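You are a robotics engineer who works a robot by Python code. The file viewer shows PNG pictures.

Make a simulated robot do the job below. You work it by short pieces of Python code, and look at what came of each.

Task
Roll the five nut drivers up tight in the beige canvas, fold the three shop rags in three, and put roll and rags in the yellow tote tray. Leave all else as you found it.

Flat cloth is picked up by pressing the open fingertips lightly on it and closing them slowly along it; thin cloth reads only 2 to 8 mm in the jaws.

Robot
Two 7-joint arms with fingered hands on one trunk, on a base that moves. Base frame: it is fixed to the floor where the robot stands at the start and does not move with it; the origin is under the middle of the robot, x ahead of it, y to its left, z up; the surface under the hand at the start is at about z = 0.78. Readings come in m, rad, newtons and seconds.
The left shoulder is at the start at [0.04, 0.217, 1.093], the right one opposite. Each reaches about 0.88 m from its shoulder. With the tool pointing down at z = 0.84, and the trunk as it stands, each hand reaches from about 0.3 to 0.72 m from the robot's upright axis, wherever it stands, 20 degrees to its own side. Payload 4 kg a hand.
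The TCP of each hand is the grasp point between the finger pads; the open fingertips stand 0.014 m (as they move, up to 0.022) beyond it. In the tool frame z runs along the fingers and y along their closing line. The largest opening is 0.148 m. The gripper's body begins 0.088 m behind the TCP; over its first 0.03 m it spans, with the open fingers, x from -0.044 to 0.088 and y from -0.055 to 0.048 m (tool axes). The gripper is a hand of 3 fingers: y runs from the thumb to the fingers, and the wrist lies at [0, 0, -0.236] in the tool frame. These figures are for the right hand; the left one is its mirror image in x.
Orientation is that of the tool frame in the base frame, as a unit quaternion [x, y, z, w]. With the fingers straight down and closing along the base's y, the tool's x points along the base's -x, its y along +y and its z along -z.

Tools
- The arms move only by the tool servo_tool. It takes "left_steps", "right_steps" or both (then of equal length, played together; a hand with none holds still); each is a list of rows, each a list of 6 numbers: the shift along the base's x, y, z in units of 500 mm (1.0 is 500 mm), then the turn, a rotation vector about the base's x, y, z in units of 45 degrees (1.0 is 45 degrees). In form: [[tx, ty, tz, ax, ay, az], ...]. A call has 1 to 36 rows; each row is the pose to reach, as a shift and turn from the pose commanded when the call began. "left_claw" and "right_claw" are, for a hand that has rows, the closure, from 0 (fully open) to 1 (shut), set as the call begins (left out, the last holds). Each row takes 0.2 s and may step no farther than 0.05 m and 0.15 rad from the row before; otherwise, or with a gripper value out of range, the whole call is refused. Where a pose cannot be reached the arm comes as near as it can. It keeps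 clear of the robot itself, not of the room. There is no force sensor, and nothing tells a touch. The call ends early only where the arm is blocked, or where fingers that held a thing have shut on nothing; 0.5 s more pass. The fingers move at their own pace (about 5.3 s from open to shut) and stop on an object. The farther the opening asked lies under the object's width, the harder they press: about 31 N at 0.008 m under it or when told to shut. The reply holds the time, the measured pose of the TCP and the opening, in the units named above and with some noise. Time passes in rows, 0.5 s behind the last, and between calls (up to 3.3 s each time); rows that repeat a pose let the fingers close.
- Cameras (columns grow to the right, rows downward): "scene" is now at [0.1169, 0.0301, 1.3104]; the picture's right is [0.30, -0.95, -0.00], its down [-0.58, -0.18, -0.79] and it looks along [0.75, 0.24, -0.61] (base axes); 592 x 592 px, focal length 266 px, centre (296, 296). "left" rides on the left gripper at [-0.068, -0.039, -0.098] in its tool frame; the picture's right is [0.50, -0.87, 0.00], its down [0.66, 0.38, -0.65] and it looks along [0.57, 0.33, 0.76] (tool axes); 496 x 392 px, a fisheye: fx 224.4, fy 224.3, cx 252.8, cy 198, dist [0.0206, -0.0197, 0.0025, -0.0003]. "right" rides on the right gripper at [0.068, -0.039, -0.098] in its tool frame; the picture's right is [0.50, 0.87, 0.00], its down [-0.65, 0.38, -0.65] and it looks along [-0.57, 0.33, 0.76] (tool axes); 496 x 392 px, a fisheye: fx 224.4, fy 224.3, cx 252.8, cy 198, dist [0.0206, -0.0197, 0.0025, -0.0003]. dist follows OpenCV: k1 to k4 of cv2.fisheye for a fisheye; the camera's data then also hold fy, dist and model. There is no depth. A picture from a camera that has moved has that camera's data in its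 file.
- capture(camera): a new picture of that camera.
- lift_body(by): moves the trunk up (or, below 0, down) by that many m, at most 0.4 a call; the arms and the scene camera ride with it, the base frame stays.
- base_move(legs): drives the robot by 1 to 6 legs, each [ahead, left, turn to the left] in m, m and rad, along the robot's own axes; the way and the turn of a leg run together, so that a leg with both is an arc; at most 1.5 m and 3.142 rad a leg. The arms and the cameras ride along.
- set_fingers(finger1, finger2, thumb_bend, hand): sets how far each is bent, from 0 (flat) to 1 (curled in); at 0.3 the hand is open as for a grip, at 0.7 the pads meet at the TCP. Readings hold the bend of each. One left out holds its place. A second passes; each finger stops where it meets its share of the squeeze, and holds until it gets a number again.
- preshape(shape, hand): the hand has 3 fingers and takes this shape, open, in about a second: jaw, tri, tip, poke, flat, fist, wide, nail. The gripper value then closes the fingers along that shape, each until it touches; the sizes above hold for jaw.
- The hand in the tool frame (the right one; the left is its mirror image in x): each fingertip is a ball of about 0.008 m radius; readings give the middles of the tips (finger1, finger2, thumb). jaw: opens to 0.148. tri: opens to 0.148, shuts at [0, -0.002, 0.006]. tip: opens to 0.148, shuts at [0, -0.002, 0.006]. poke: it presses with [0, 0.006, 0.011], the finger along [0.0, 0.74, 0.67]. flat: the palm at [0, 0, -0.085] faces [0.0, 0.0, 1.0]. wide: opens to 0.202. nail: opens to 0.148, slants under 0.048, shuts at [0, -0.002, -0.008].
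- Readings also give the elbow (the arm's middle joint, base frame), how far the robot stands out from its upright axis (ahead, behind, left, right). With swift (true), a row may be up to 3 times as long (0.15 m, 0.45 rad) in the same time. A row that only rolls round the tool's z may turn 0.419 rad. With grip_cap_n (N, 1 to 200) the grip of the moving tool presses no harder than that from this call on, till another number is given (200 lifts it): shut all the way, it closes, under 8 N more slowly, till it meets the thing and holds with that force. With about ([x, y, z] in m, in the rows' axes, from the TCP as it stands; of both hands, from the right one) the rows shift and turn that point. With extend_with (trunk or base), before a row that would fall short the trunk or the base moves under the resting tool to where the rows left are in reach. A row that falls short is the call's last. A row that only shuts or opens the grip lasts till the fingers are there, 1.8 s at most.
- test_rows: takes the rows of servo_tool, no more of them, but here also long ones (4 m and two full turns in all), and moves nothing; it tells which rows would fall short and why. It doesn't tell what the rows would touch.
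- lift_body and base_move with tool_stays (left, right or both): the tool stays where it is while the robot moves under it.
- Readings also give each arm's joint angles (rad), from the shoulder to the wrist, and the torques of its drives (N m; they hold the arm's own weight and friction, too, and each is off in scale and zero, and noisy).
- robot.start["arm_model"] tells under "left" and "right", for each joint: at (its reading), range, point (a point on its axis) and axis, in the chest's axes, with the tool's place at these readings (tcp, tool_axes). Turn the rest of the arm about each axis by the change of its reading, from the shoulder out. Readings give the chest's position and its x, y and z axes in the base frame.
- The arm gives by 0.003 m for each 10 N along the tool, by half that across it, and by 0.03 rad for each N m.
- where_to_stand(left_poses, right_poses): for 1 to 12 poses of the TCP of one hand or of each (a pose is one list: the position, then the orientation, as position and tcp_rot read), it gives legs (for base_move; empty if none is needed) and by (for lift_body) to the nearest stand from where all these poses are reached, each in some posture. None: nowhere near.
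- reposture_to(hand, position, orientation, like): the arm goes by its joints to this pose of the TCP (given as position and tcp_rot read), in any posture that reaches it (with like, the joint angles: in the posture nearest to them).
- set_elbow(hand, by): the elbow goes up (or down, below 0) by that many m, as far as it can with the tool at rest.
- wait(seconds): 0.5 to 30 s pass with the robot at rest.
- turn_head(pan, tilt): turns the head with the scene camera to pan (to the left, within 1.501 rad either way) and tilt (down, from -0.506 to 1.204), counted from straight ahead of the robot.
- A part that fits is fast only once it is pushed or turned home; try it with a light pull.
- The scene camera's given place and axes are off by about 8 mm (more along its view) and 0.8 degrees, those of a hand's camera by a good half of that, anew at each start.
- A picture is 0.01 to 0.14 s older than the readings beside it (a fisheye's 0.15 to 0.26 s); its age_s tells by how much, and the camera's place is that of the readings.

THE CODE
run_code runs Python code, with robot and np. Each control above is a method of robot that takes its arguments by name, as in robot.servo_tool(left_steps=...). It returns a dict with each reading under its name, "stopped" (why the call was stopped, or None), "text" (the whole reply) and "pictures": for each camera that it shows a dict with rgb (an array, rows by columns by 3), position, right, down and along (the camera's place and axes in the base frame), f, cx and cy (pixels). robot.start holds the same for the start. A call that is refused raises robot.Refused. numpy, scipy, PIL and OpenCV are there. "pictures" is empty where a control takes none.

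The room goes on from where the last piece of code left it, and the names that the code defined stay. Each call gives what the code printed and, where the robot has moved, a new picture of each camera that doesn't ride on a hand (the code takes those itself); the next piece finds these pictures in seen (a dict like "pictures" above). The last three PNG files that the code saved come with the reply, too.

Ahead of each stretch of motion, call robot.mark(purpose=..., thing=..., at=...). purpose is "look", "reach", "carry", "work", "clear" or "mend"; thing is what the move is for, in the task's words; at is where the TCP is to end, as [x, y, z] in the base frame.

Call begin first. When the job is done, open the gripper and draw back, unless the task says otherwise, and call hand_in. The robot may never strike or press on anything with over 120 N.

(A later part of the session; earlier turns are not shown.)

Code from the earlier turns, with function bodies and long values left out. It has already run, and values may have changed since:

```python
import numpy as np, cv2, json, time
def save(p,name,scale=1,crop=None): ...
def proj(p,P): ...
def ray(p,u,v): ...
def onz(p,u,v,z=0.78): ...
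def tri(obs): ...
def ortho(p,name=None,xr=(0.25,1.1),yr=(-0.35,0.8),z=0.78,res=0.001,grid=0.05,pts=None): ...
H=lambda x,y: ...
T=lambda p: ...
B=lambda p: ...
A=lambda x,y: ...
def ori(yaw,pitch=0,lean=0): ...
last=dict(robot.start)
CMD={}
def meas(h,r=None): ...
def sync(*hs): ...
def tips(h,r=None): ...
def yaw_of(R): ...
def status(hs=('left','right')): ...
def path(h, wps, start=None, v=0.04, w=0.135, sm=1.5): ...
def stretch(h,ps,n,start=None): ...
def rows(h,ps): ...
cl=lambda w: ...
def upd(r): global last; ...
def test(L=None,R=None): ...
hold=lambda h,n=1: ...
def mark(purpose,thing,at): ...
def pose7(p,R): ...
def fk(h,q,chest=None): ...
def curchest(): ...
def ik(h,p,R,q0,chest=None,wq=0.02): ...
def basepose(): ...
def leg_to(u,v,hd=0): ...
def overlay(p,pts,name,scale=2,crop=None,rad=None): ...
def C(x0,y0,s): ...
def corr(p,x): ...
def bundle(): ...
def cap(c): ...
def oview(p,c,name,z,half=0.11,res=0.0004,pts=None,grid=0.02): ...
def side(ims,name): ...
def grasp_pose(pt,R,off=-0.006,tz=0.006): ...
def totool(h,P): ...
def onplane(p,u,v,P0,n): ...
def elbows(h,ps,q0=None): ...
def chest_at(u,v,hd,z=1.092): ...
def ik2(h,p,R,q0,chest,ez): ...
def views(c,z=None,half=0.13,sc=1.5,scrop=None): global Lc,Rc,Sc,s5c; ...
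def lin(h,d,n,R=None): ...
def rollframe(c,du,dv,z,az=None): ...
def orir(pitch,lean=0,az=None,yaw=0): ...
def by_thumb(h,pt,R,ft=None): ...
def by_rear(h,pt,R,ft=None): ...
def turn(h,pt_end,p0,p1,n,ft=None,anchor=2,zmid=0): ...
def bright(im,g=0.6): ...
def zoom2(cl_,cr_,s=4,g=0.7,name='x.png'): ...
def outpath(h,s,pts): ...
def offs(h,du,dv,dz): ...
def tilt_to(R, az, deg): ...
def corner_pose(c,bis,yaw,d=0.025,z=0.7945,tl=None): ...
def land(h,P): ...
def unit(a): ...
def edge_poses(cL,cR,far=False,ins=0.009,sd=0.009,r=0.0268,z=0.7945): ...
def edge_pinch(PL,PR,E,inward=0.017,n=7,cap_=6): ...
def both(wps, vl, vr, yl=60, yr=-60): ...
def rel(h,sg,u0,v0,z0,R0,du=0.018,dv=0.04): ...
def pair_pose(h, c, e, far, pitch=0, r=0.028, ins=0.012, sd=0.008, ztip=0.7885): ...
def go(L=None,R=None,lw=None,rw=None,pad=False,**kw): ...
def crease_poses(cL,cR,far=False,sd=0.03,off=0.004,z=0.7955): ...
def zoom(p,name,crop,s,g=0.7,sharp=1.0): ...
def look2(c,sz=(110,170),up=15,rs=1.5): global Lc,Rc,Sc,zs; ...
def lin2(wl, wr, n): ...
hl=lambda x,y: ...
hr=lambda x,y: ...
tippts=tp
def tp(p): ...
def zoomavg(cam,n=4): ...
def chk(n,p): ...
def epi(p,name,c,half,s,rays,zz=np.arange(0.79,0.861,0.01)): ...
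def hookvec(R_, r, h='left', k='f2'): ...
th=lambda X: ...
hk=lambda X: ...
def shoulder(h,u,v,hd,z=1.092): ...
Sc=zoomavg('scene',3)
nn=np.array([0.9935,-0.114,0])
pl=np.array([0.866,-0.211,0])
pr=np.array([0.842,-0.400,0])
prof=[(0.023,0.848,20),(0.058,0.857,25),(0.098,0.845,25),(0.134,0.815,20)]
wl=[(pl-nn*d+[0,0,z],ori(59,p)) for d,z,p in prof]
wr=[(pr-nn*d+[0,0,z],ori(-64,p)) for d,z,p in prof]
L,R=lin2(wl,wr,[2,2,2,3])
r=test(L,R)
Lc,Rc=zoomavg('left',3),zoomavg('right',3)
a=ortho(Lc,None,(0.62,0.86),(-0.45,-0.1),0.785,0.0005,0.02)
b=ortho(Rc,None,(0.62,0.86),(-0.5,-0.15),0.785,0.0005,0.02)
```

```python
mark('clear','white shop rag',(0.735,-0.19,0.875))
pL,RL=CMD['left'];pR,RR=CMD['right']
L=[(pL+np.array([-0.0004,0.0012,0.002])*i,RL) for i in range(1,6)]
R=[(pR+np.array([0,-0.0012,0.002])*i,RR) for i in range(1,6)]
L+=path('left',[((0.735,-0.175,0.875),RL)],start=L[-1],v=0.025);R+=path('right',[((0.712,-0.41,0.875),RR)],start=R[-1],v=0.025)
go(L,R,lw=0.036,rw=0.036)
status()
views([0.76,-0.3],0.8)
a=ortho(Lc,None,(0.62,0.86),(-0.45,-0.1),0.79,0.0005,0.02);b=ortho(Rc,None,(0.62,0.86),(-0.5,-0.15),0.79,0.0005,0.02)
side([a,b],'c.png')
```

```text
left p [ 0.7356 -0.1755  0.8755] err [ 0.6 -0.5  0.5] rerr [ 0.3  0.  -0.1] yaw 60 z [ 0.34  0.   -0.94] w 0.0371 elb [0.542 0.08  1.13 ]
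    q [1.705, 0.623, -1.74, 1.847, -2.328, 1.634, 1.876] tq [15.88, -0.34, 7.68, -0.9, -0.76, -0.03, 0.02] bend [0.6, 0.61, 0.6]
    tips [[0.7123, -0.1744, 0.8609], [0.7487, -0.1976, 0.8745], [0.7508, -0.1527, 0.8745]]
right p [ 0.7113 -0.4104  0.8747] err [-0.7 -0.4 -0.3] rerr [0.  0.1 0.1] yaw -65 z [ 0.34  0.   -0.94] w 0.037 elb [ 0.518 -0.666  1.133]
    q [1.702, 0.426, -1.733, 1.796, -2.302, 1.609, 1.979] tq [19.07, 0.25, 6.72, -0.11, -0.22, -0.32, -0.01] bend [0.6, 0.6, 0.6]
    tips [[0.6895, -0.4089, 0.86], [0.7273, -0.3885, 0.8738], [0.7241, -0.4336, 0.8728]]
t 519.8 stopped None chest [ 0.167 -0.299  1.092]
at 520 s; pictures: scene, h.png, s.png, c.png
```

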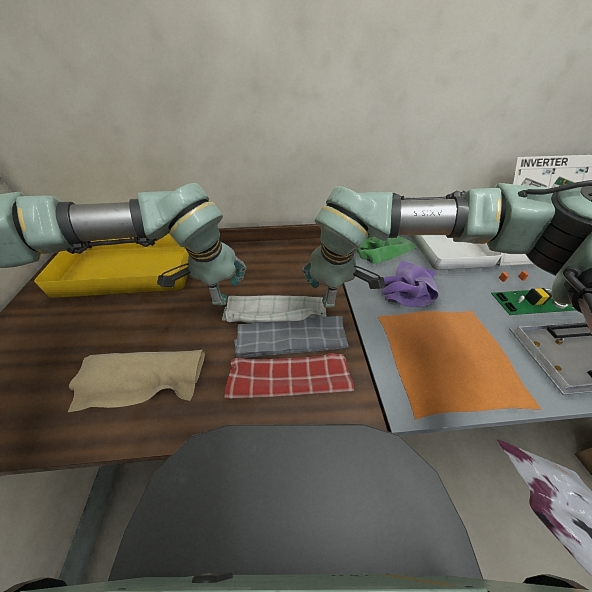

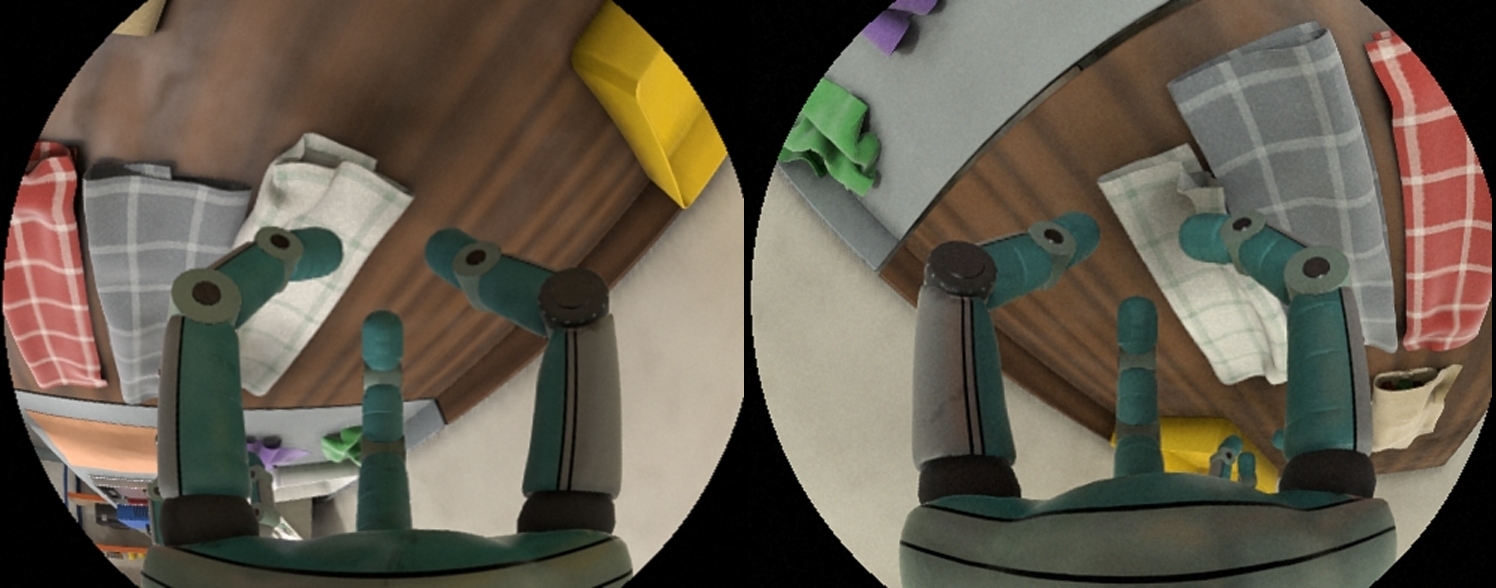

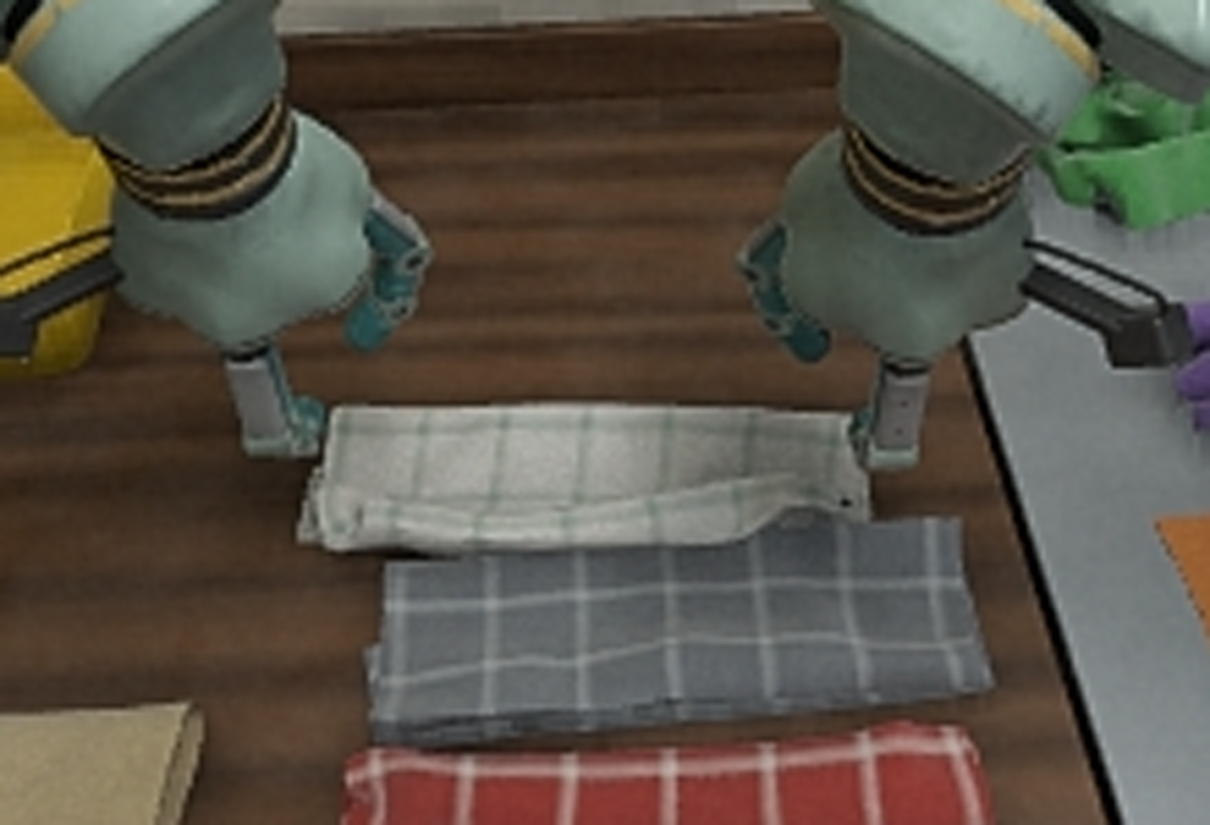

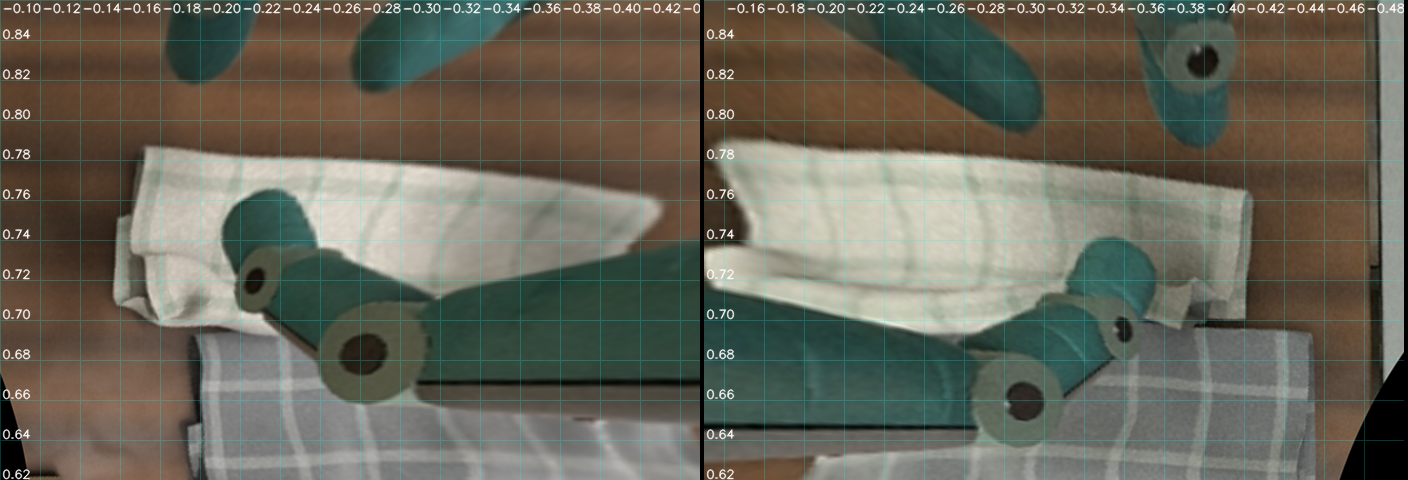

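```python
Lc,Rc,Sc=zoomavg('left',4),zoomavg('right',4),zoomavg('scene',6)
zl=zoom(Lc,'a.png',(140,70,300,220),6)
zr=zoom(Rc,'b.png',(220,70,380,270),5.5)
zs=zoom(Sc,'c.png',(20,215,220,315),7)
print({k:v for k,v in last.items() if k not in('text','pictures')})
```

```text
{'stopped': None, 'clock': 519.8, 'left_position': [0.7436, 0.1376, 0.8755], 'left_tcp_rot': [0.983, -0.062, 0.153, -0.082], 'left_gripper_width': 0.0371, 'left_shape': 'jaw', 'left_bend': [0.6, 0.61, 0.6], 'left_fingertips': [[-0.0236, 0.013, 0.0058], [0.0217, 0.0128, 0.0053], [0.0002, -0.0267, 0.0062]], 'left_joint angles': [1.705, 0.623, -1.74, 1.847, -2.328, 1.634, 1.876], 'left_joint torques': [15.88, -0.34, 7.68, -0.9, -0.76, -0.03, 0.02], 'left_elbow': [0.463, 0.293, 1.13], 'right_position': [0.8166, -0.087, 0.8747], 'right_tcp_rot': [-0.416, 0.893, -0.003, 0.173], 'right_gripper_width': 0.037, 'right_shape': 'jaw', 'right_bend': [0.6, 0.6, 0.6], 'right_fingertips': [[0.0223, 0.0125, 0.0064], [-0.0228, 0.0132, 0.0063], [0.0, -0.0259, 0.0061]], 'right_joint angles': [1.702, 0.426, -1.733, 1.796, -2.302, 1.609, 1.979], 'right_joint torques': [19.07, 0.25, 6.72, -0.11, -0.22, -0.32, -0.01], 'right_elbow': [0.743, -0.399, 1.133], 'trunk travel left (down, up)': [-0.263, 0.243], 'robot x, y, heading': [0.2692, -0.2068, 0.344], 'stands out': [0.6, 0.28, 0.47, 0.4], 'chest position': [0.2738, -0.2053, 1.0922], 'chest axes': [[0.9417, 0.3364, -0.0051], [-0.3364, 0.9417, -0.0004], [0.0046, 0.0021, 1.0]], 'head pan, tilt': [0.0, 0.801], 'arm_model': {'left': {'at': [1.88548, 0.94876, -1.64096, 1.55614, -2.15845, 2.18602, -1.71845], 'range': [[-1.15192, 2.96706], [-0.40143, 2.56563], [-2.56563, 2.56563], [0.03491, 2.51327], [-2.86234, 2.86234], [-2.86234, 2.86234], [-3.00197, 3.00197]], 'point': [[0.0347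, 0.1451, 0.0012], [0.0347, 0.2153, 0.0012], [0.0954, 0.3043, 0.0214], [0.2606, 0.4945, 0.0741], [0.3479, 0.4686, 0.0964], [0.499, 0.361, 0.1323], [0.4995, 0.361, 0.0773]], 'axis': [[0.0, -1.0, -0.0012], [-0.3141, -0.0011, 0.9494], [-0.5532, -0.8125, -0.1839], [0.2592, 0.0419, -0.9649], [-0.7997, 0.5695, -0.1901], [-0.1342, 0.8563, 0.4987], [-0.0093, 0.0003, 1.0]], 'slides': [False, False, False, False, False, False, False], 'tcp': [0.5012, 0.361, -0.1034], 'tool_axes': [[-1.0, -0.0026, -0.0093], [-0.0026, 1.0, -0.0003], [0.0093, -0.0003, -1.0]]}, 'right': {'at': [1.71723, 0.3824, -1.53903, 1.56713, -2.11866, 2.03418, 2.08322], 'range': [[-1.15192, 2.96706], [-0.40143, 2.56563], [-2.56563, 2.56563], [0.03491, 2.51327], [-2.86234, 2.86234], [-2.86234, 2.86234], [-3.00197, 3.00197]], 'point': [[0.0347, -0.1477, 0.0008], [0.0347, -0.2178, 0.0007], [0.1352, -0.2587, 0.016], [0.3807, -0.3263, 0.0543], [0.4408, -0.2553, 0.0664], [0.5102, -0.0805, 0.0832], [0.5107, -0.0804, 0.0282]], 'axis': [[0.0, -1.0, -0.0012], [0.1506, 0.0012, -0.9886], [0.9172, -0.3733, 0.1393], [-0.1623, -0.0306, 0.9863], [0.3673, 0.9258, 0.0891], [-0.4201, 0.7553, -0.503], [0.0087, 0.0011, -1.0]], 'slides': [False, False, False, False, False, False, False], 'tcp': [0.5123, -0.0802, -0.1524], 'tool_axes': [[-1.0, 0.0001, -0.0087], [0.0001, 1.0, 0.0011], [0.0087, 0.0011, -1.0]]}}, "left joints allow a turn about the tool's z of": [5.236, -1.571], "right joints allow a turn about the tool's z of": [1.396, -5.236], 'stopped in row 5 (right hand)': 'the held thing left the tool; the commanded pose is now the measured one', 'right hand out of reach, approached as far as the arm can': 'row 4 (row 4: joint 4 at its end (1 is at the shoulder); short by 0.007 m and 0.0 rad)'}
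at 520 s; pictures: a.png, b.png, c.png
```

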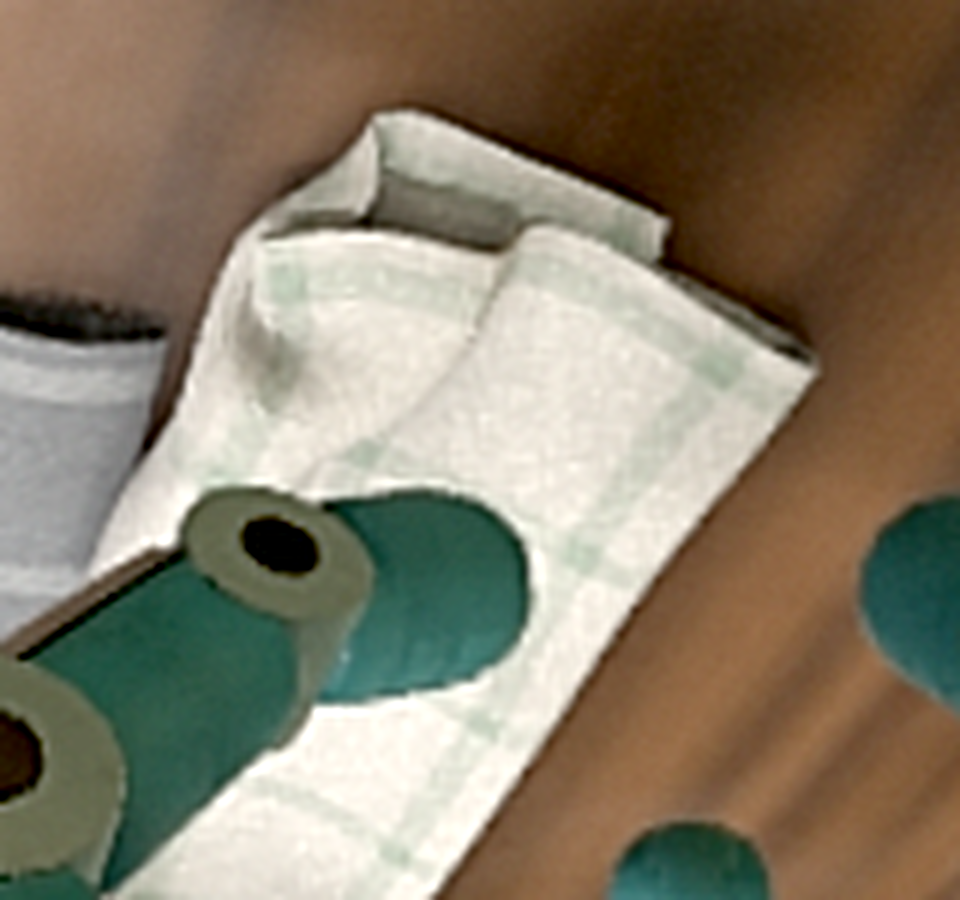

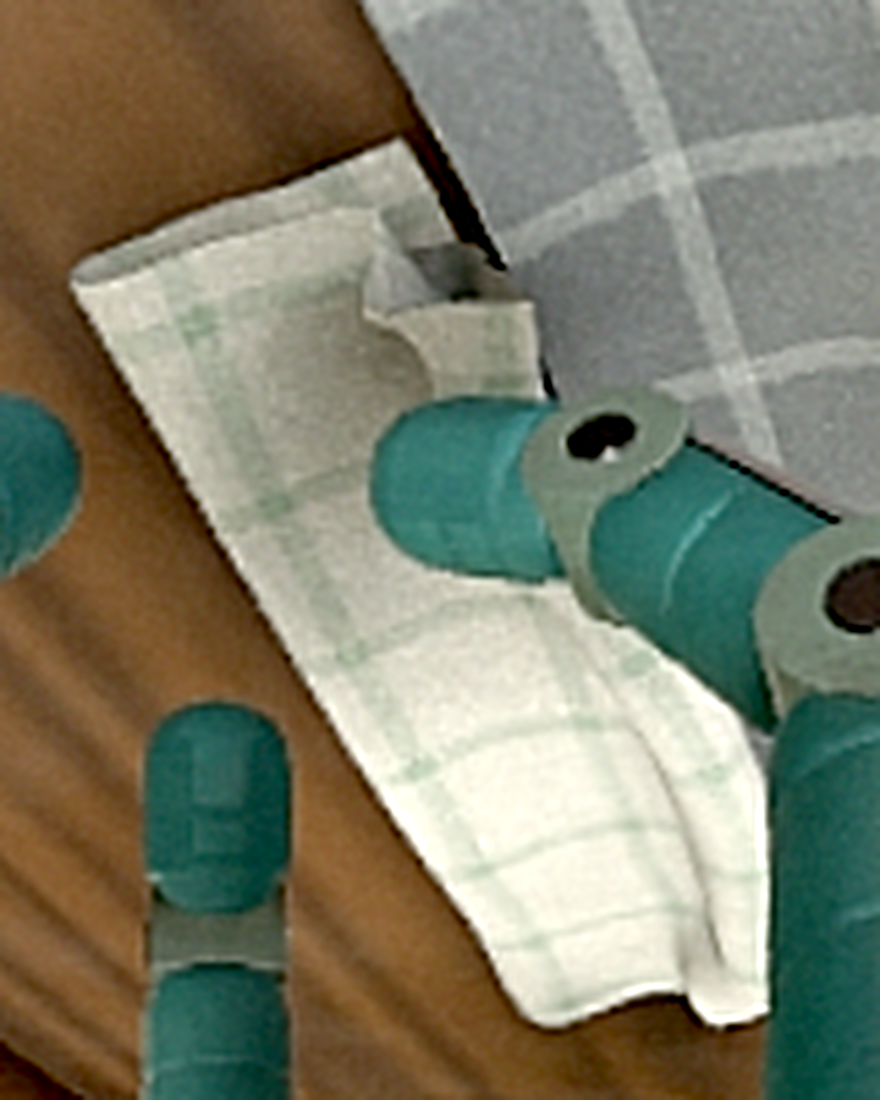

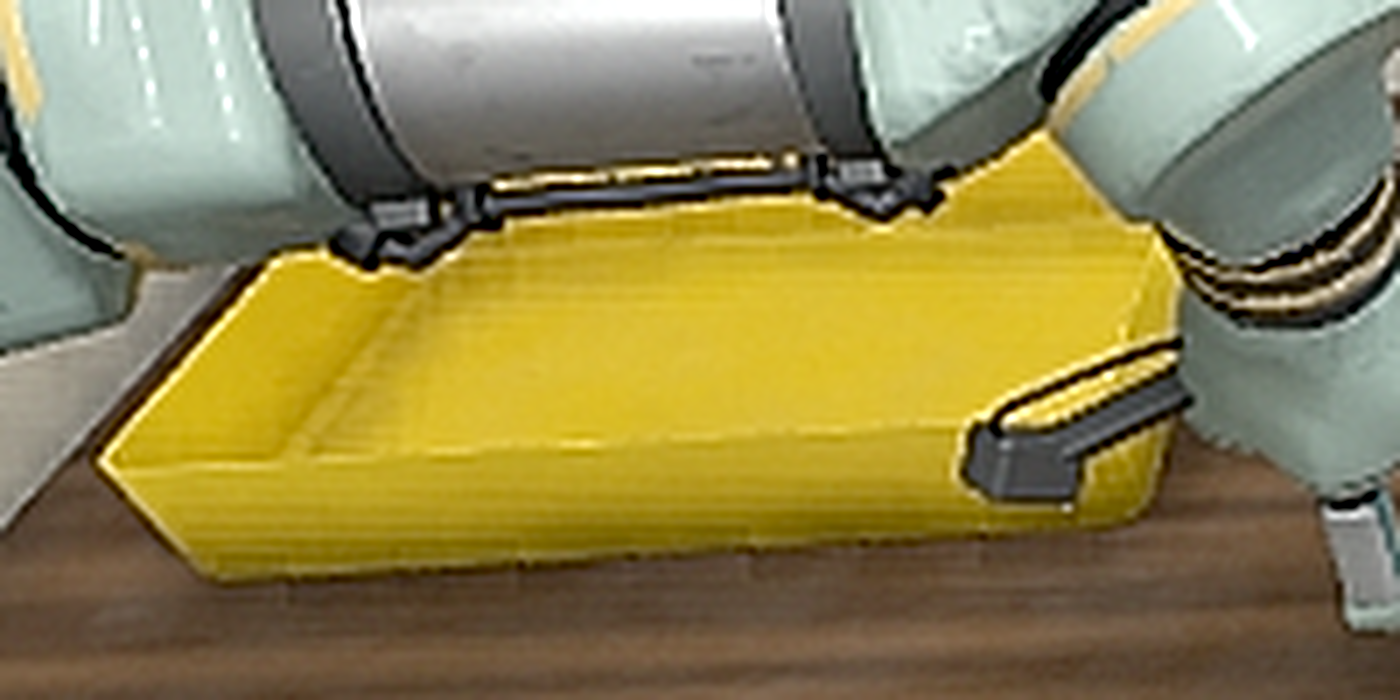

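```python
print('bottom FL',onz(Sc,*zs(205,582)),'bottom FR',onz(Sc,*zs(1140,525)))
for z in (0.835,0.845,0.855): print(z,'rim FL',onz(Sc,*zs(100,460),z).round(3),'rim R',onz(Sc,*zs(1178,300),z).round(3),'rim L',onz(Sc,*zs(275,258),z).round(3),'front',onz(Sc,*zs(900,428),z).round(3))
print('floor BL',onz(Sc,*zs(440,272),0.784),'floor B',onz(Sc,*zs(1050,232),0.784),'floor L',onz(Sc,*zs(290,450),0.784))
zl2=zoom(Lc,'a.png',(360,0,496,160),6)
st=robot.start['pictures']['scene']
print(st.keys(), Sc.keys())
```

```text
bottom FL [0.8283 0.3195 0.78  ] bottom FR [ 0.8319 -0.0335  0.78  ]
0.835 rim FL [0.838 0.327 0.835] rim R [ 0.905 -0.049  0.835] rim L [0.963 0.33  0.835] front [0.833 0.038 0.835]
0.845 rim FL [0.826 0.313 0.845] rim R [ 0.891 -0.055  0.845] rim L [0.948 0.316 0.845] front [0.821 0.031 0.845]
0.855 rim FL [0.814 0.299 0.855] rim R [ 0.878 -0.061  0.855] rim L [0.934 0.302 0.855] front [0.809 0.023 0.855]
floor BL [1.0217 0.3194 0.784 ] floor B [1.0313 0.0494 0.784 ] floor L [0.9003 0.3227 0.784 ]
dict_keys(['position', 'right', 'down', 'along', 'f', 'cx', 'cy', 'age_s', 'rgb']) dict_keys(['position', 'right', 'down', 'along', 'f', 'cx', 'cy', 'age_s', 'rgb'])
at 520 s; pictures: a.png
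```

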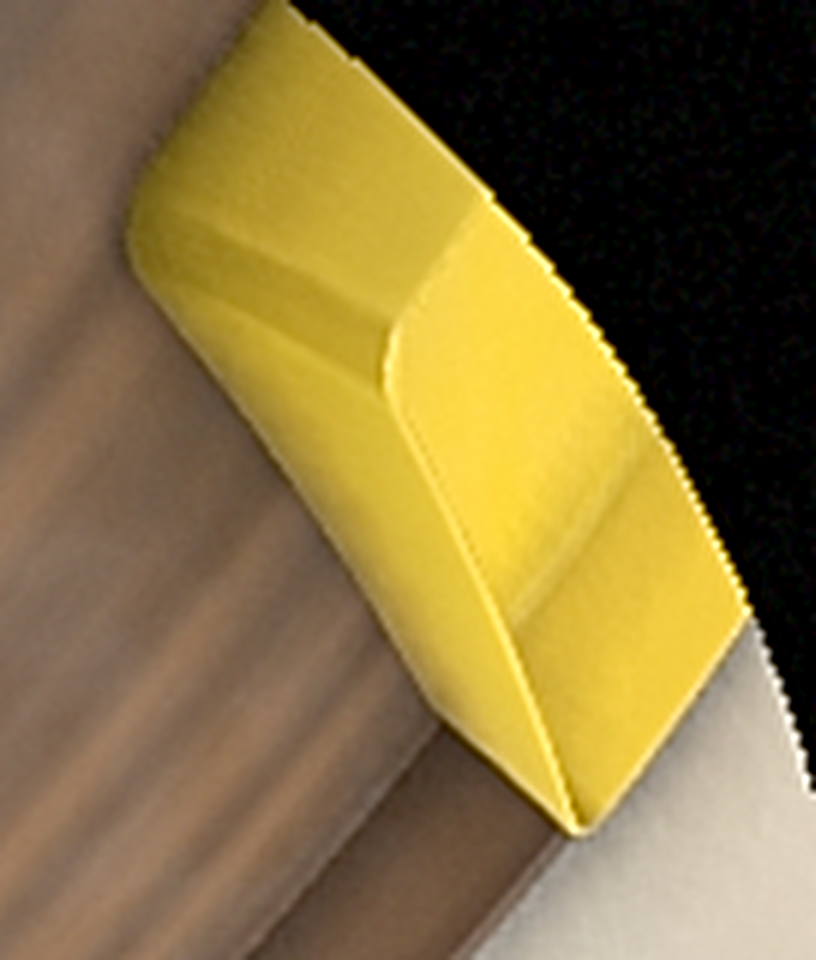

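```python
print('bFR',onz(Lc,*zl2(130,240)).round(3),'bBR',onz(Lc,*zl2(435,712)).round(3),'bF',onz(Lc,*zl2(230,50)).round(3),'bR',onz(Lc,*zl2(300,490)).round(3))
for z in (0.835,0.84,0.845): print(z,[onz(Lc,*zl2(*q),z).round(3).tolist() for q in[(387,365),(580,832),(480,200),(500,590),(745,612)]])
print('floor back',onz(Lc,*zl2(520,620),0.784).round(3),onz(Lc,*zl2(650,450),0.784).round(3))
# min pitch for both hands
def need(h,p,base,yaw,leans=(0,)):
    for pit in range(0,70,2):
        for ln in leans:
            R=ori(yaw,pit,ln);w=np.array(p)+R.apply([0,0,-0.236])
            if np.linalg.norm(w-shoulder(h,*base))<0.634: return pit,ln
for base in [(0.16,0.0,0),(0.16,0.04,0),(0.16,0.08,0),(0.16,0.0,8),(0.16,0.04,5)]:
    print(base,[(u,need('left',(u,0.23,0.82),base,-30),need('right',(u,0.06,0.82),base,30),need('right',(u,0.06,0.82),base,30,(15,))) for u in(0.89,0.93,0.96,0.98)])
```

```text
bFR [ 0.836 -0.034  0.78 ] bBR [ 1.038 -0.036  0.78 ] bF [0.83  0.009 0.78 ] bR [ 0.919 -0.037  0.78 ]
0.835 [[0.837, -0.034, 0.835], [1.037, -0.034, 0.835], [0.833, -0.001, 0.835], [0.909, -0.032, 0.835], [1.04, 0.052, 0.835]]
0.84 [[0.83, -0.037, 0.84], [1.021, -0.037, 0.84], [0.826, -0.005, 0.84], [0.899, -0.036, 0.84], [1.024, 0.046, 0.84]]
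0.845 [[0.822, -0.04, 0.845], [1.006, -0.04, 0.845], [0.818, -0.01, 0.845], [0.888, -0.039, 0.845], [1.008, 0.039, 0.845]]
floor back [1.037 0.003 0.784] [1.043 0.079 0.784]
(0.16, 0.0, 0) [(0.89, (14, 0), (30, 0), (24, 15)), (0.93, (24, 0), (44, 0), (38, 15)), (0.96, (32, 0), (62, 0), (50, 15)), (0.98, (40, 0), None, (64, 15))]
(0.16, 0.04, 0) [(0.89, (14, 0), (26, 0), (20, 15)), (0.93, (24, 0), (38, 0), (32, 15)), (0.96, (34, 0), (50, 0), (44, 15)), (0.98, (40, 0), (64, 0), (52, 15))]
(0.16, 0.08, 0) [(0.89, (14, 0), (22, 0), (18, 15)), (0.93, (26, 0), (34, 0), (30, 15)), (0.96, (34, 0), (44, 0), (40, 15)), (0.98, (40, 0), (52, 0), (48, 15))]
(0.16, 0.0, 8) [(0.89, (22, 0), (22, 0), (16, 15)), (0.93, (34, 0), (32, 0), (26, 15)), (0.96, (44, 0), (44, 0), (36, 15)), (0.98, (52, 0), (52, 0), (44, 15))]
(0.16, 0.04, 5) [(0.89, (18, 0), (20, 0), (16, 15)), (0.93, (30, 0), (32, 0), (26, 15)), (0.96, (40, 0), (42, 0), (36, 15)), (0.98, (46, 0), (50, 0), (44, 15))]
at 520 s; pictures: none, as the robot has not moved
```

```python
for q,z in[((815,370),0.786),((530,230),0.795),((668,218),0.785),((380,120),0.79),((260,240),0.795),((700,275),0.782)]: print('L',q,onz(Lc,*zl(*q),z).round(4))
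for q,z in[((400,140),0.782),((72,278),0.785),((375,210),0.79),((230,235),0.788),((240,205),0.782),((530,305),0.795)]: print('R',q,onz(Rc,*zr(*q),z).round(4))
PL=(np.array([0.743,-0.204,0.7950]),ori(-32,0,-3));PR=(np.array([0.738,-0.384,0.7950]),ori(28,0,3))
print([x.round(4) for x in tippts(PL,0.05)],[x.round(4) for x in tippts(PR,0.05)])
L,R=lin2([(PL[0]+[0,0.004,0.04],PL[1]),PL],[(PR[0]+[0,-0.004,0.04],PR[1]),PR],[12,3])
test(L,R)
print(elbows('left',L)[::4].round(2));print(elbows('right',R)[::4].round(2))
```

```text
L (815, 370) [ 0.7898 -0.1739  0.786 ]
L (530, 230) [ 0.7317 -0.1649  0.795 ]
L (668, 218) [ 0.7538 -0.1598  0.785 ]
L (380, 120) [ 0.7084 -0.1589  0.79  ]
L (260, 240) [ 0.699  -0.1771  0.795 ]
L (700, 275) [ 0.765  -0.1674  0.782 ]
R (400, 140) [ 0.7038 -0.4176  0.782 ]
R (72, 278) [ 0.7674 -0.4208  0.785 ]
R (375, 210) [ 0.7103 -0.4115  0.79  ]
R (230, 235) [ 0.7348 -0.4166  0.788 ]
R (240, 205) [ 0.7334 -0.4185  0.782 ]
R (530, 305) [ 0.6942 -0.39    0.795 ]
[array([ 0.7854, -0.2308,  0.7904]), array([ 0.6989, -0.2278,  0.7902]), array([ 0.7447, -0.1544,  0.7864])] [array([ 0.7821, -0.3602,  0.7902]), array([ 0.7363, -0.4336,  0.7864]), array([ 0.6956, -0.3572,  0.7904])]
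every row is in reach
left fingertips at the last pose, as now bent (base frame): [[0.753, 0.138, 0.788], [0.747, 0.094, 0.791], [0.788, 0.11, 0.79]]
right fingertips at the last pose, as now bent (base frame): [[0.838, -0.076, 0.788], [0.803, -0.049, 0.79], [0.845, -0.032, 0.789]]
[[ 0.54  0.08  1.13  0.    0.    1.69  0.63 -1.74  1.82 -2.31  1.61  1.83]
 [ 0.54  0.08  1.13  0.    0.    1.69  0.62 -1.77  1.72 -2.13  1.5   1.27]
 [ 0.55  0.06  1.13  0.    0.    1.7   0.56 -1.82  1.57 -1.95  1.48  0.62]
 [ 0.57  0.02  1.13  0.    0.    1.7   0.46 -1.88  1.4  -1.83  1.53  0.  ]
 [ 0.57  0.01  1.1   0.    0.    1.63  0.43 -1.89  1.37 -1.85  1.48 -0.01]]
[[ 0.52 -0.66  1.13  0.    0.    1.69  0.42 -1.74  1.76 -2.29  1.59  1.93]
 [ 0.52 -0.66  1.13  0.    0.    1.69  0.4  -1.76  1.64 -2.1   1.48  1.34]
 [ 0.53 -0.64  1.13  0.    0.    1.69  0.33 -1.81  1.45 -1.91  1.47  0.64]
 [ 0.54 -0.6   1.12  0.    0.    1.68  0.22 -1.87  1.23 -1.8   1.55 -0.02]
 [ 0.55 -0.59  1.1   0.    0.    1.61  0.19 -1.89  1.18 -1.81  1.5  -0.04]]
at 520 s; pictures: scene
```

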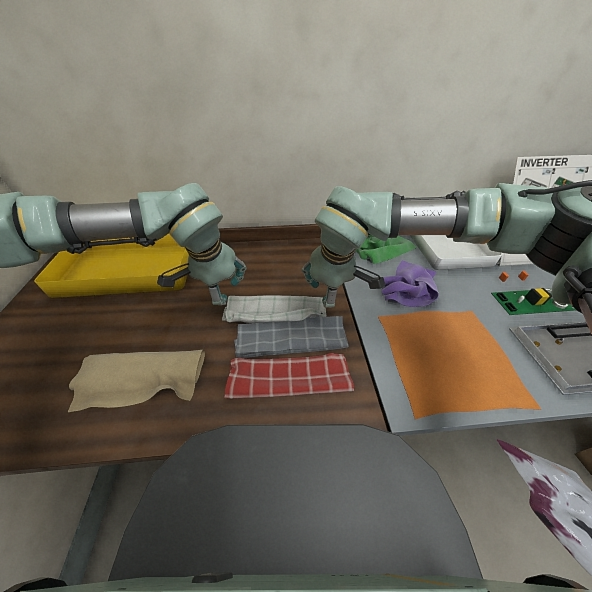

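```python
mark('reach','white shop rag',PL[0])
upd(robot.set_fingers(finger1=0.43,finger2=0.67,thumb_bend=0.67,hand='left'))
upd(robot.set_fingers(finger1=0.475,finger2=0.67,thumb_bend=0.67,hand='right'))
status()
go(L,R)
status()
views([0.74,-0.3],0.8)
```

```text
left p [ 0.7353 -0.1758  0.8755] err [ 0.3 -0.8  0.5] rerr [ 0.3  0.  -0.1] yaw 60 z [ 0.34  0.   -0.94] w 0.0506 elb [0.543 0.079 1.13 ]
    q [1.705, 0.623, -1.74, 1.847, -2.328, 1.635, 1.876] tq [15.41, 0.87, 7.5, -1.75, -0.68, -0.06, -0.02] bend [0.43, 0.67, 0.67]
    tips [[0.683, -0.175, 0.85], [0.7438, -0.1885, 0.8719], [0.7435, -0.1638, 0.8727]]
right p [ 0.7112 -0.4104  0.8746] err [-0.8 -0.4 -0.4] rerr [0.  0.1 0.1] yaw -65 z [ 0.34  0.   -0.94] w 0.0362 elb [ 0.518 -0.666  1.133]
    q [1.702, 0.424, -1.733, 1.796, -2.304, 1.609, 1.979] tq [18.32, -0.37, 6.9, -0.71, -0.25, -0.32, -0.09] bend [0.51, 0.66, 0.67]
    tips [[0.6737, -0.4079, 0.854], [0.7206, -0.3969, 0.8721], [0.7193, -0.4238, 0.8701]]
t 522.6 stopped None chest [ 0.167 -0.299  1.092]
left p [ 0.7437 -0.2051  0.7971] err [ 0.7 -1.1  2.1] rerr [ 0.1 -0.   0.1] yaw -32 z [ 0.   -0.05 -1.  ] w 0.0509 elb [0.569 0.016 1.11 ]
    q [1.648, 0.433, -1.906, 1.389, -1.845, 1.471, 0.012] tq [15.95, 0.27, 6.32, -2.48, -0.36, 0.01, -0.03] bend [0.43, 0.67, 0.67]
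    tips [[0.7452, -0.1475, 0.7881], [0.732, -0.2109, 0.7915], [0.7555, -0.2122, 0.792]]
right p [ 0.7372 -0.3839  0.7971] err [-0.8  0.1  2.1] rerr [-0.3  0.   0. ] yaw 28 z [-0.    0.05 -1.  ] w 0.0432 elb [ 0.545 -0.589  1.106]
    q [1.63, 0.201, -1.897, 1.218, -1.81, 1.494, -0.021] tq [18.43, 0.01, 4.88, -1.19, -0.02, -0.24, -0.02] bend [0.47, 0.67, 0.67]
    tips [[0.7357, -0.4337, 0.7886], [0.7257, -0.3761, 0.7913], [0.748, -0.3773, 0.7926]]
t 526.6 stopped None chest [ 0.166 -0.299  1.093]
at 527 s; pictures: scene, h.png, s.png
```

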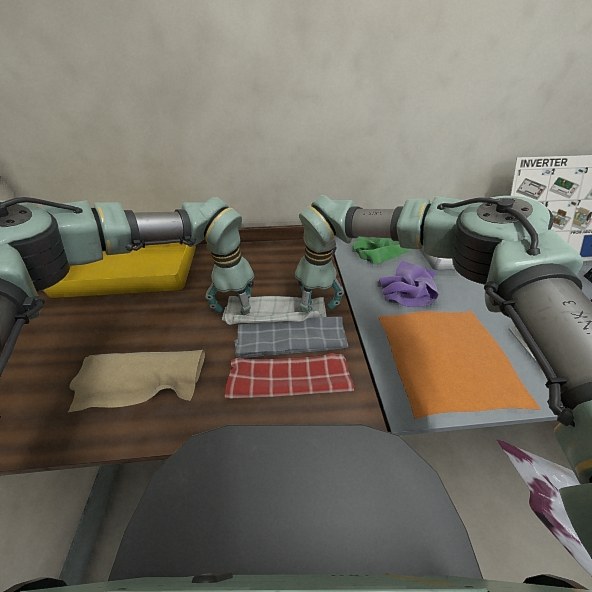

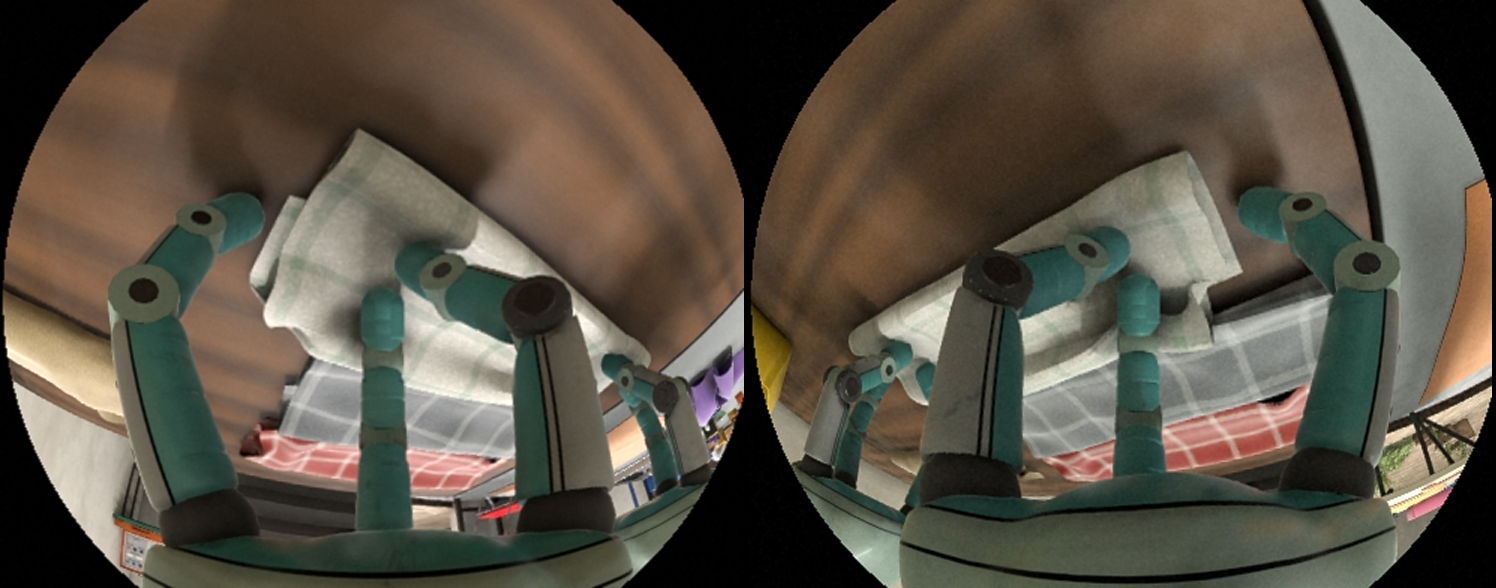

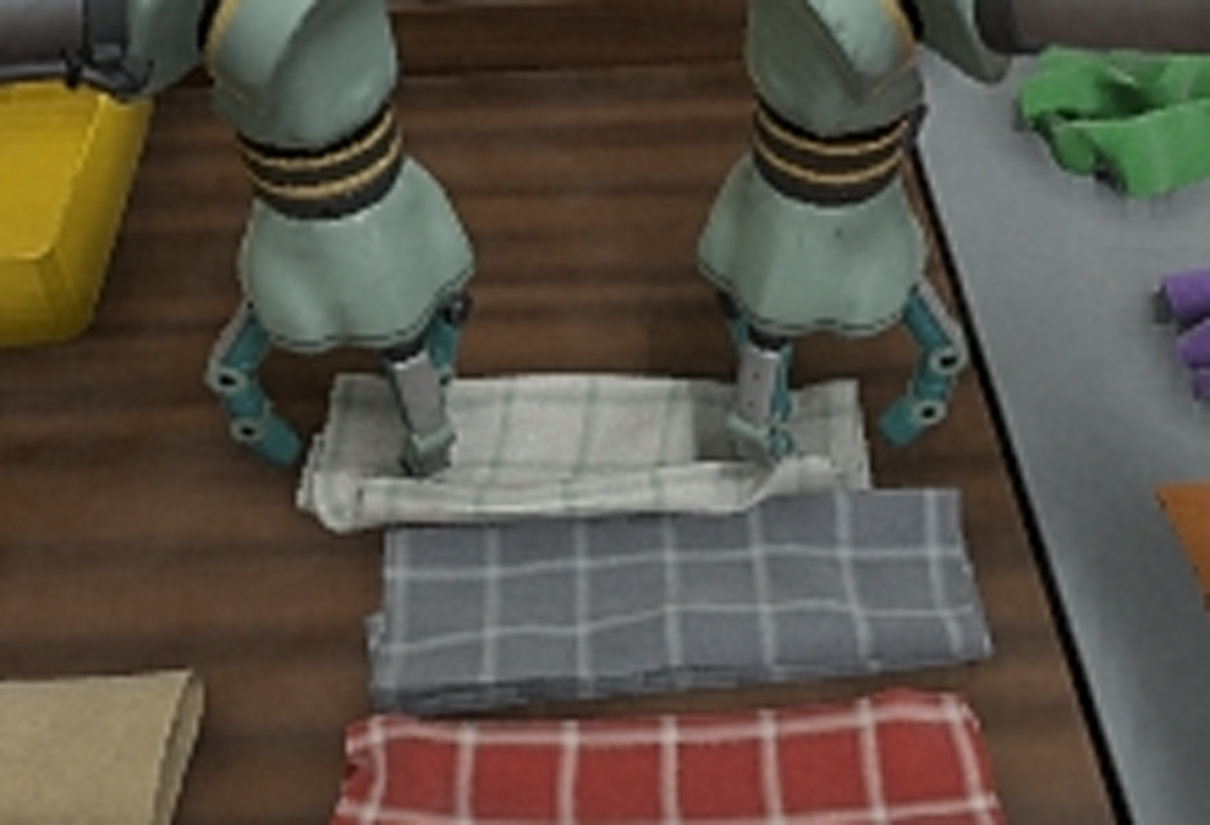

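```python
mark('work','white shop rag',PL[0])
upd(robot.set_fingers(finger1=0.72,hand='left'))
print(last['left_bend'],tips('left').round(4).tolist(),last['clock'])
L=[(PL[0]-[0,0,0.0008*i/9],ori(-32,0,-(3+7*i/9))) for i in range(1,10)]
go(L,None)
status(['left'])
Lc=zoomavg('left',2);zl=zoom(Lc,'a.png',(130,60,380,300),4)
```

```text
[0.5, 0.67, 0.67] [[0.7458, -0.1612, 0.7882], [0.732, -0.211, 0.7912], [0.7555, -0.2122, 0.7917]] 528.1
left p [ 0.7438 -0.2032  0.7988] err [0.8 0.8 4.6] rerr [ 0.6 -0.2 -0.2] yaw -32 z [ 0.   -0.16 -0.99] w 0.0333 elb [0.562 0.041 1.099]
    q [1.613, 0.504, -1.845, 1.414, -1.799, 1.407, -0.023] tq [13.3, -0.05, 6.2, -0.34, -0.03, -0.39, 0.01] bend [0.53, 0.67, 0.67]
    tips [[0.7456, -0.1633, 0.7883], [0.732, -0.2095, 0.7939], [0.7556, -0.2109, 0.7945]]
t 530.5 stopped None chest [ 0.166 -0.298  1.093]
at 530 s; pictures: scene, a.png
```

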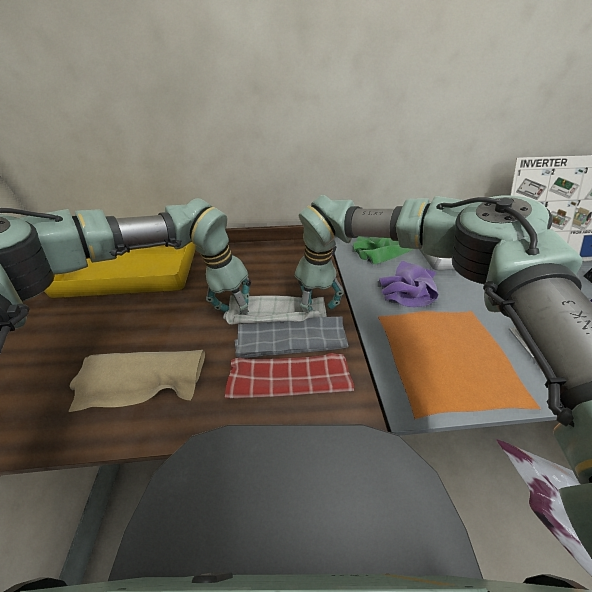

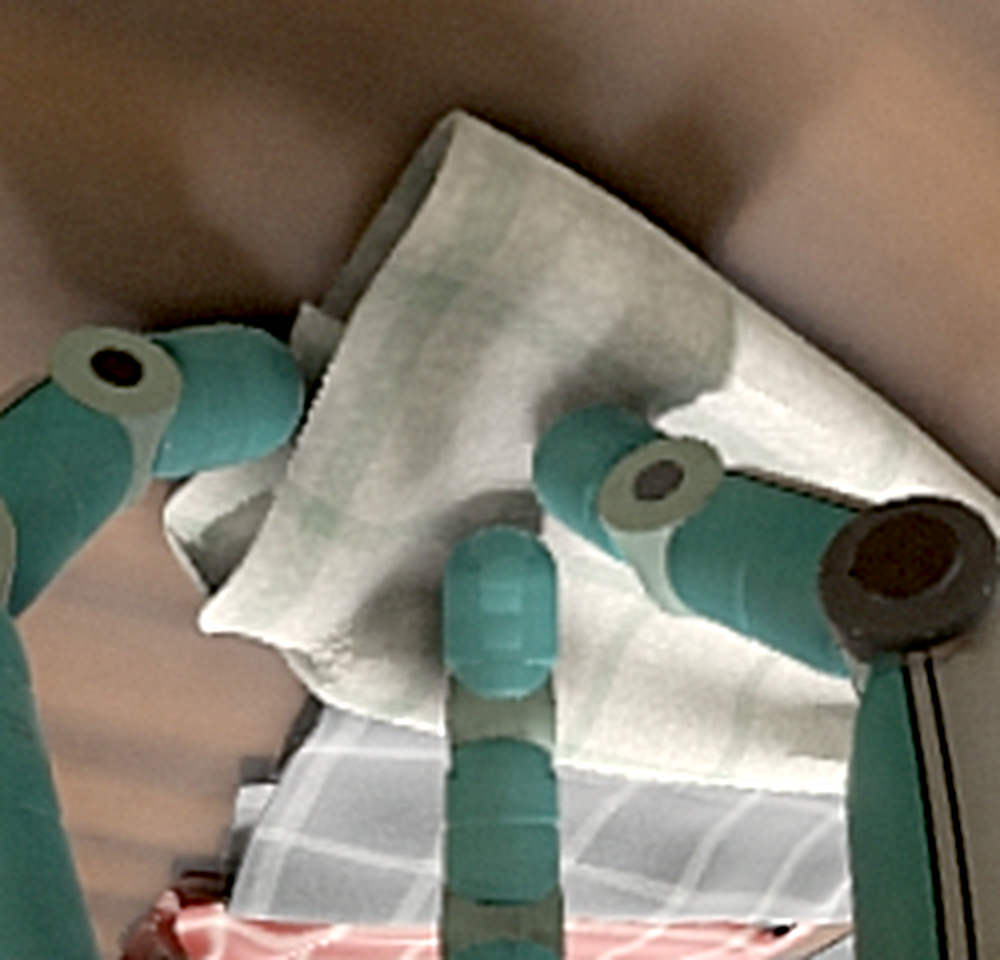

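```python
p=np.array([0.743,-0.204,0.7963])
go(path('left',[(p,ori(-32,0,-4.5))],w=0.06),None,grip_cap_n=24)
print(meas('left')[0].round(4),last['left_bend'],tips('left').round(4).tolist(),last['clock'])
upd(robot.set_fingers(finger1=0.72,hand='left'))
print(meas('left')[0].round(4),last['left_bend'],tips('left').round(4).tolist(),last['clock'])
Lc=cap('left');zl=zoom(Lc,'b.png',(130,60,380,300),4)
go([(p-[0,0,0.0006*i/4],ori(-32,0,-(4.5+3*i/4))) for i in range(1,5)],None)
status(['left'])
Lc=zoomavg('left',2);zl=zoom(Lc,'a.png',(130,60,380,300),4)
```

```text
[ 0.7435 -0.2048  0.7971] [0.53, 0.67, 0.67] [[0.7446, -0.1667, 0.7888], [0.7318, -0.2107, 0.7917], [0.7553, -0.2122, 0.7922]] 531.7
[ 0.7443 -0.2033  0.7997] [0.62, 0.67, 0.67] [[0.7449, -0.1834, 0.789], [0.7326, -0.2092, 0.7942], [0.7561, -0.2106, 0.7948]] 533.1
left p [ 0.7442 -0.2032  0.8009] err [1.2 0.8 5.2] rerr [-0.  -0.5  0.1] yaw -32 z [ 0.01 -0.13 -0.99] w 0.0058 elb [0.563 0.035 1.104]
    q [1.627, 0.487, -1.861, 1.412, -1.819, 1.426, -0.007] tq [12.25, -0.72, 5.65, -0.84, -0.01, -0.38, 0.06] bend [0.67, 0.67, 0.67]
    tips [[0.7444, -0.1972, 0.7889], [0.7327, -0.2124, 0.7954], [0.7561, -0.2108, 0.7965]]
t 535.2 stopped None chest [ 0.166 -0.298  1.093]
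at 535 s; pictures: scene, b.png, a.png
```

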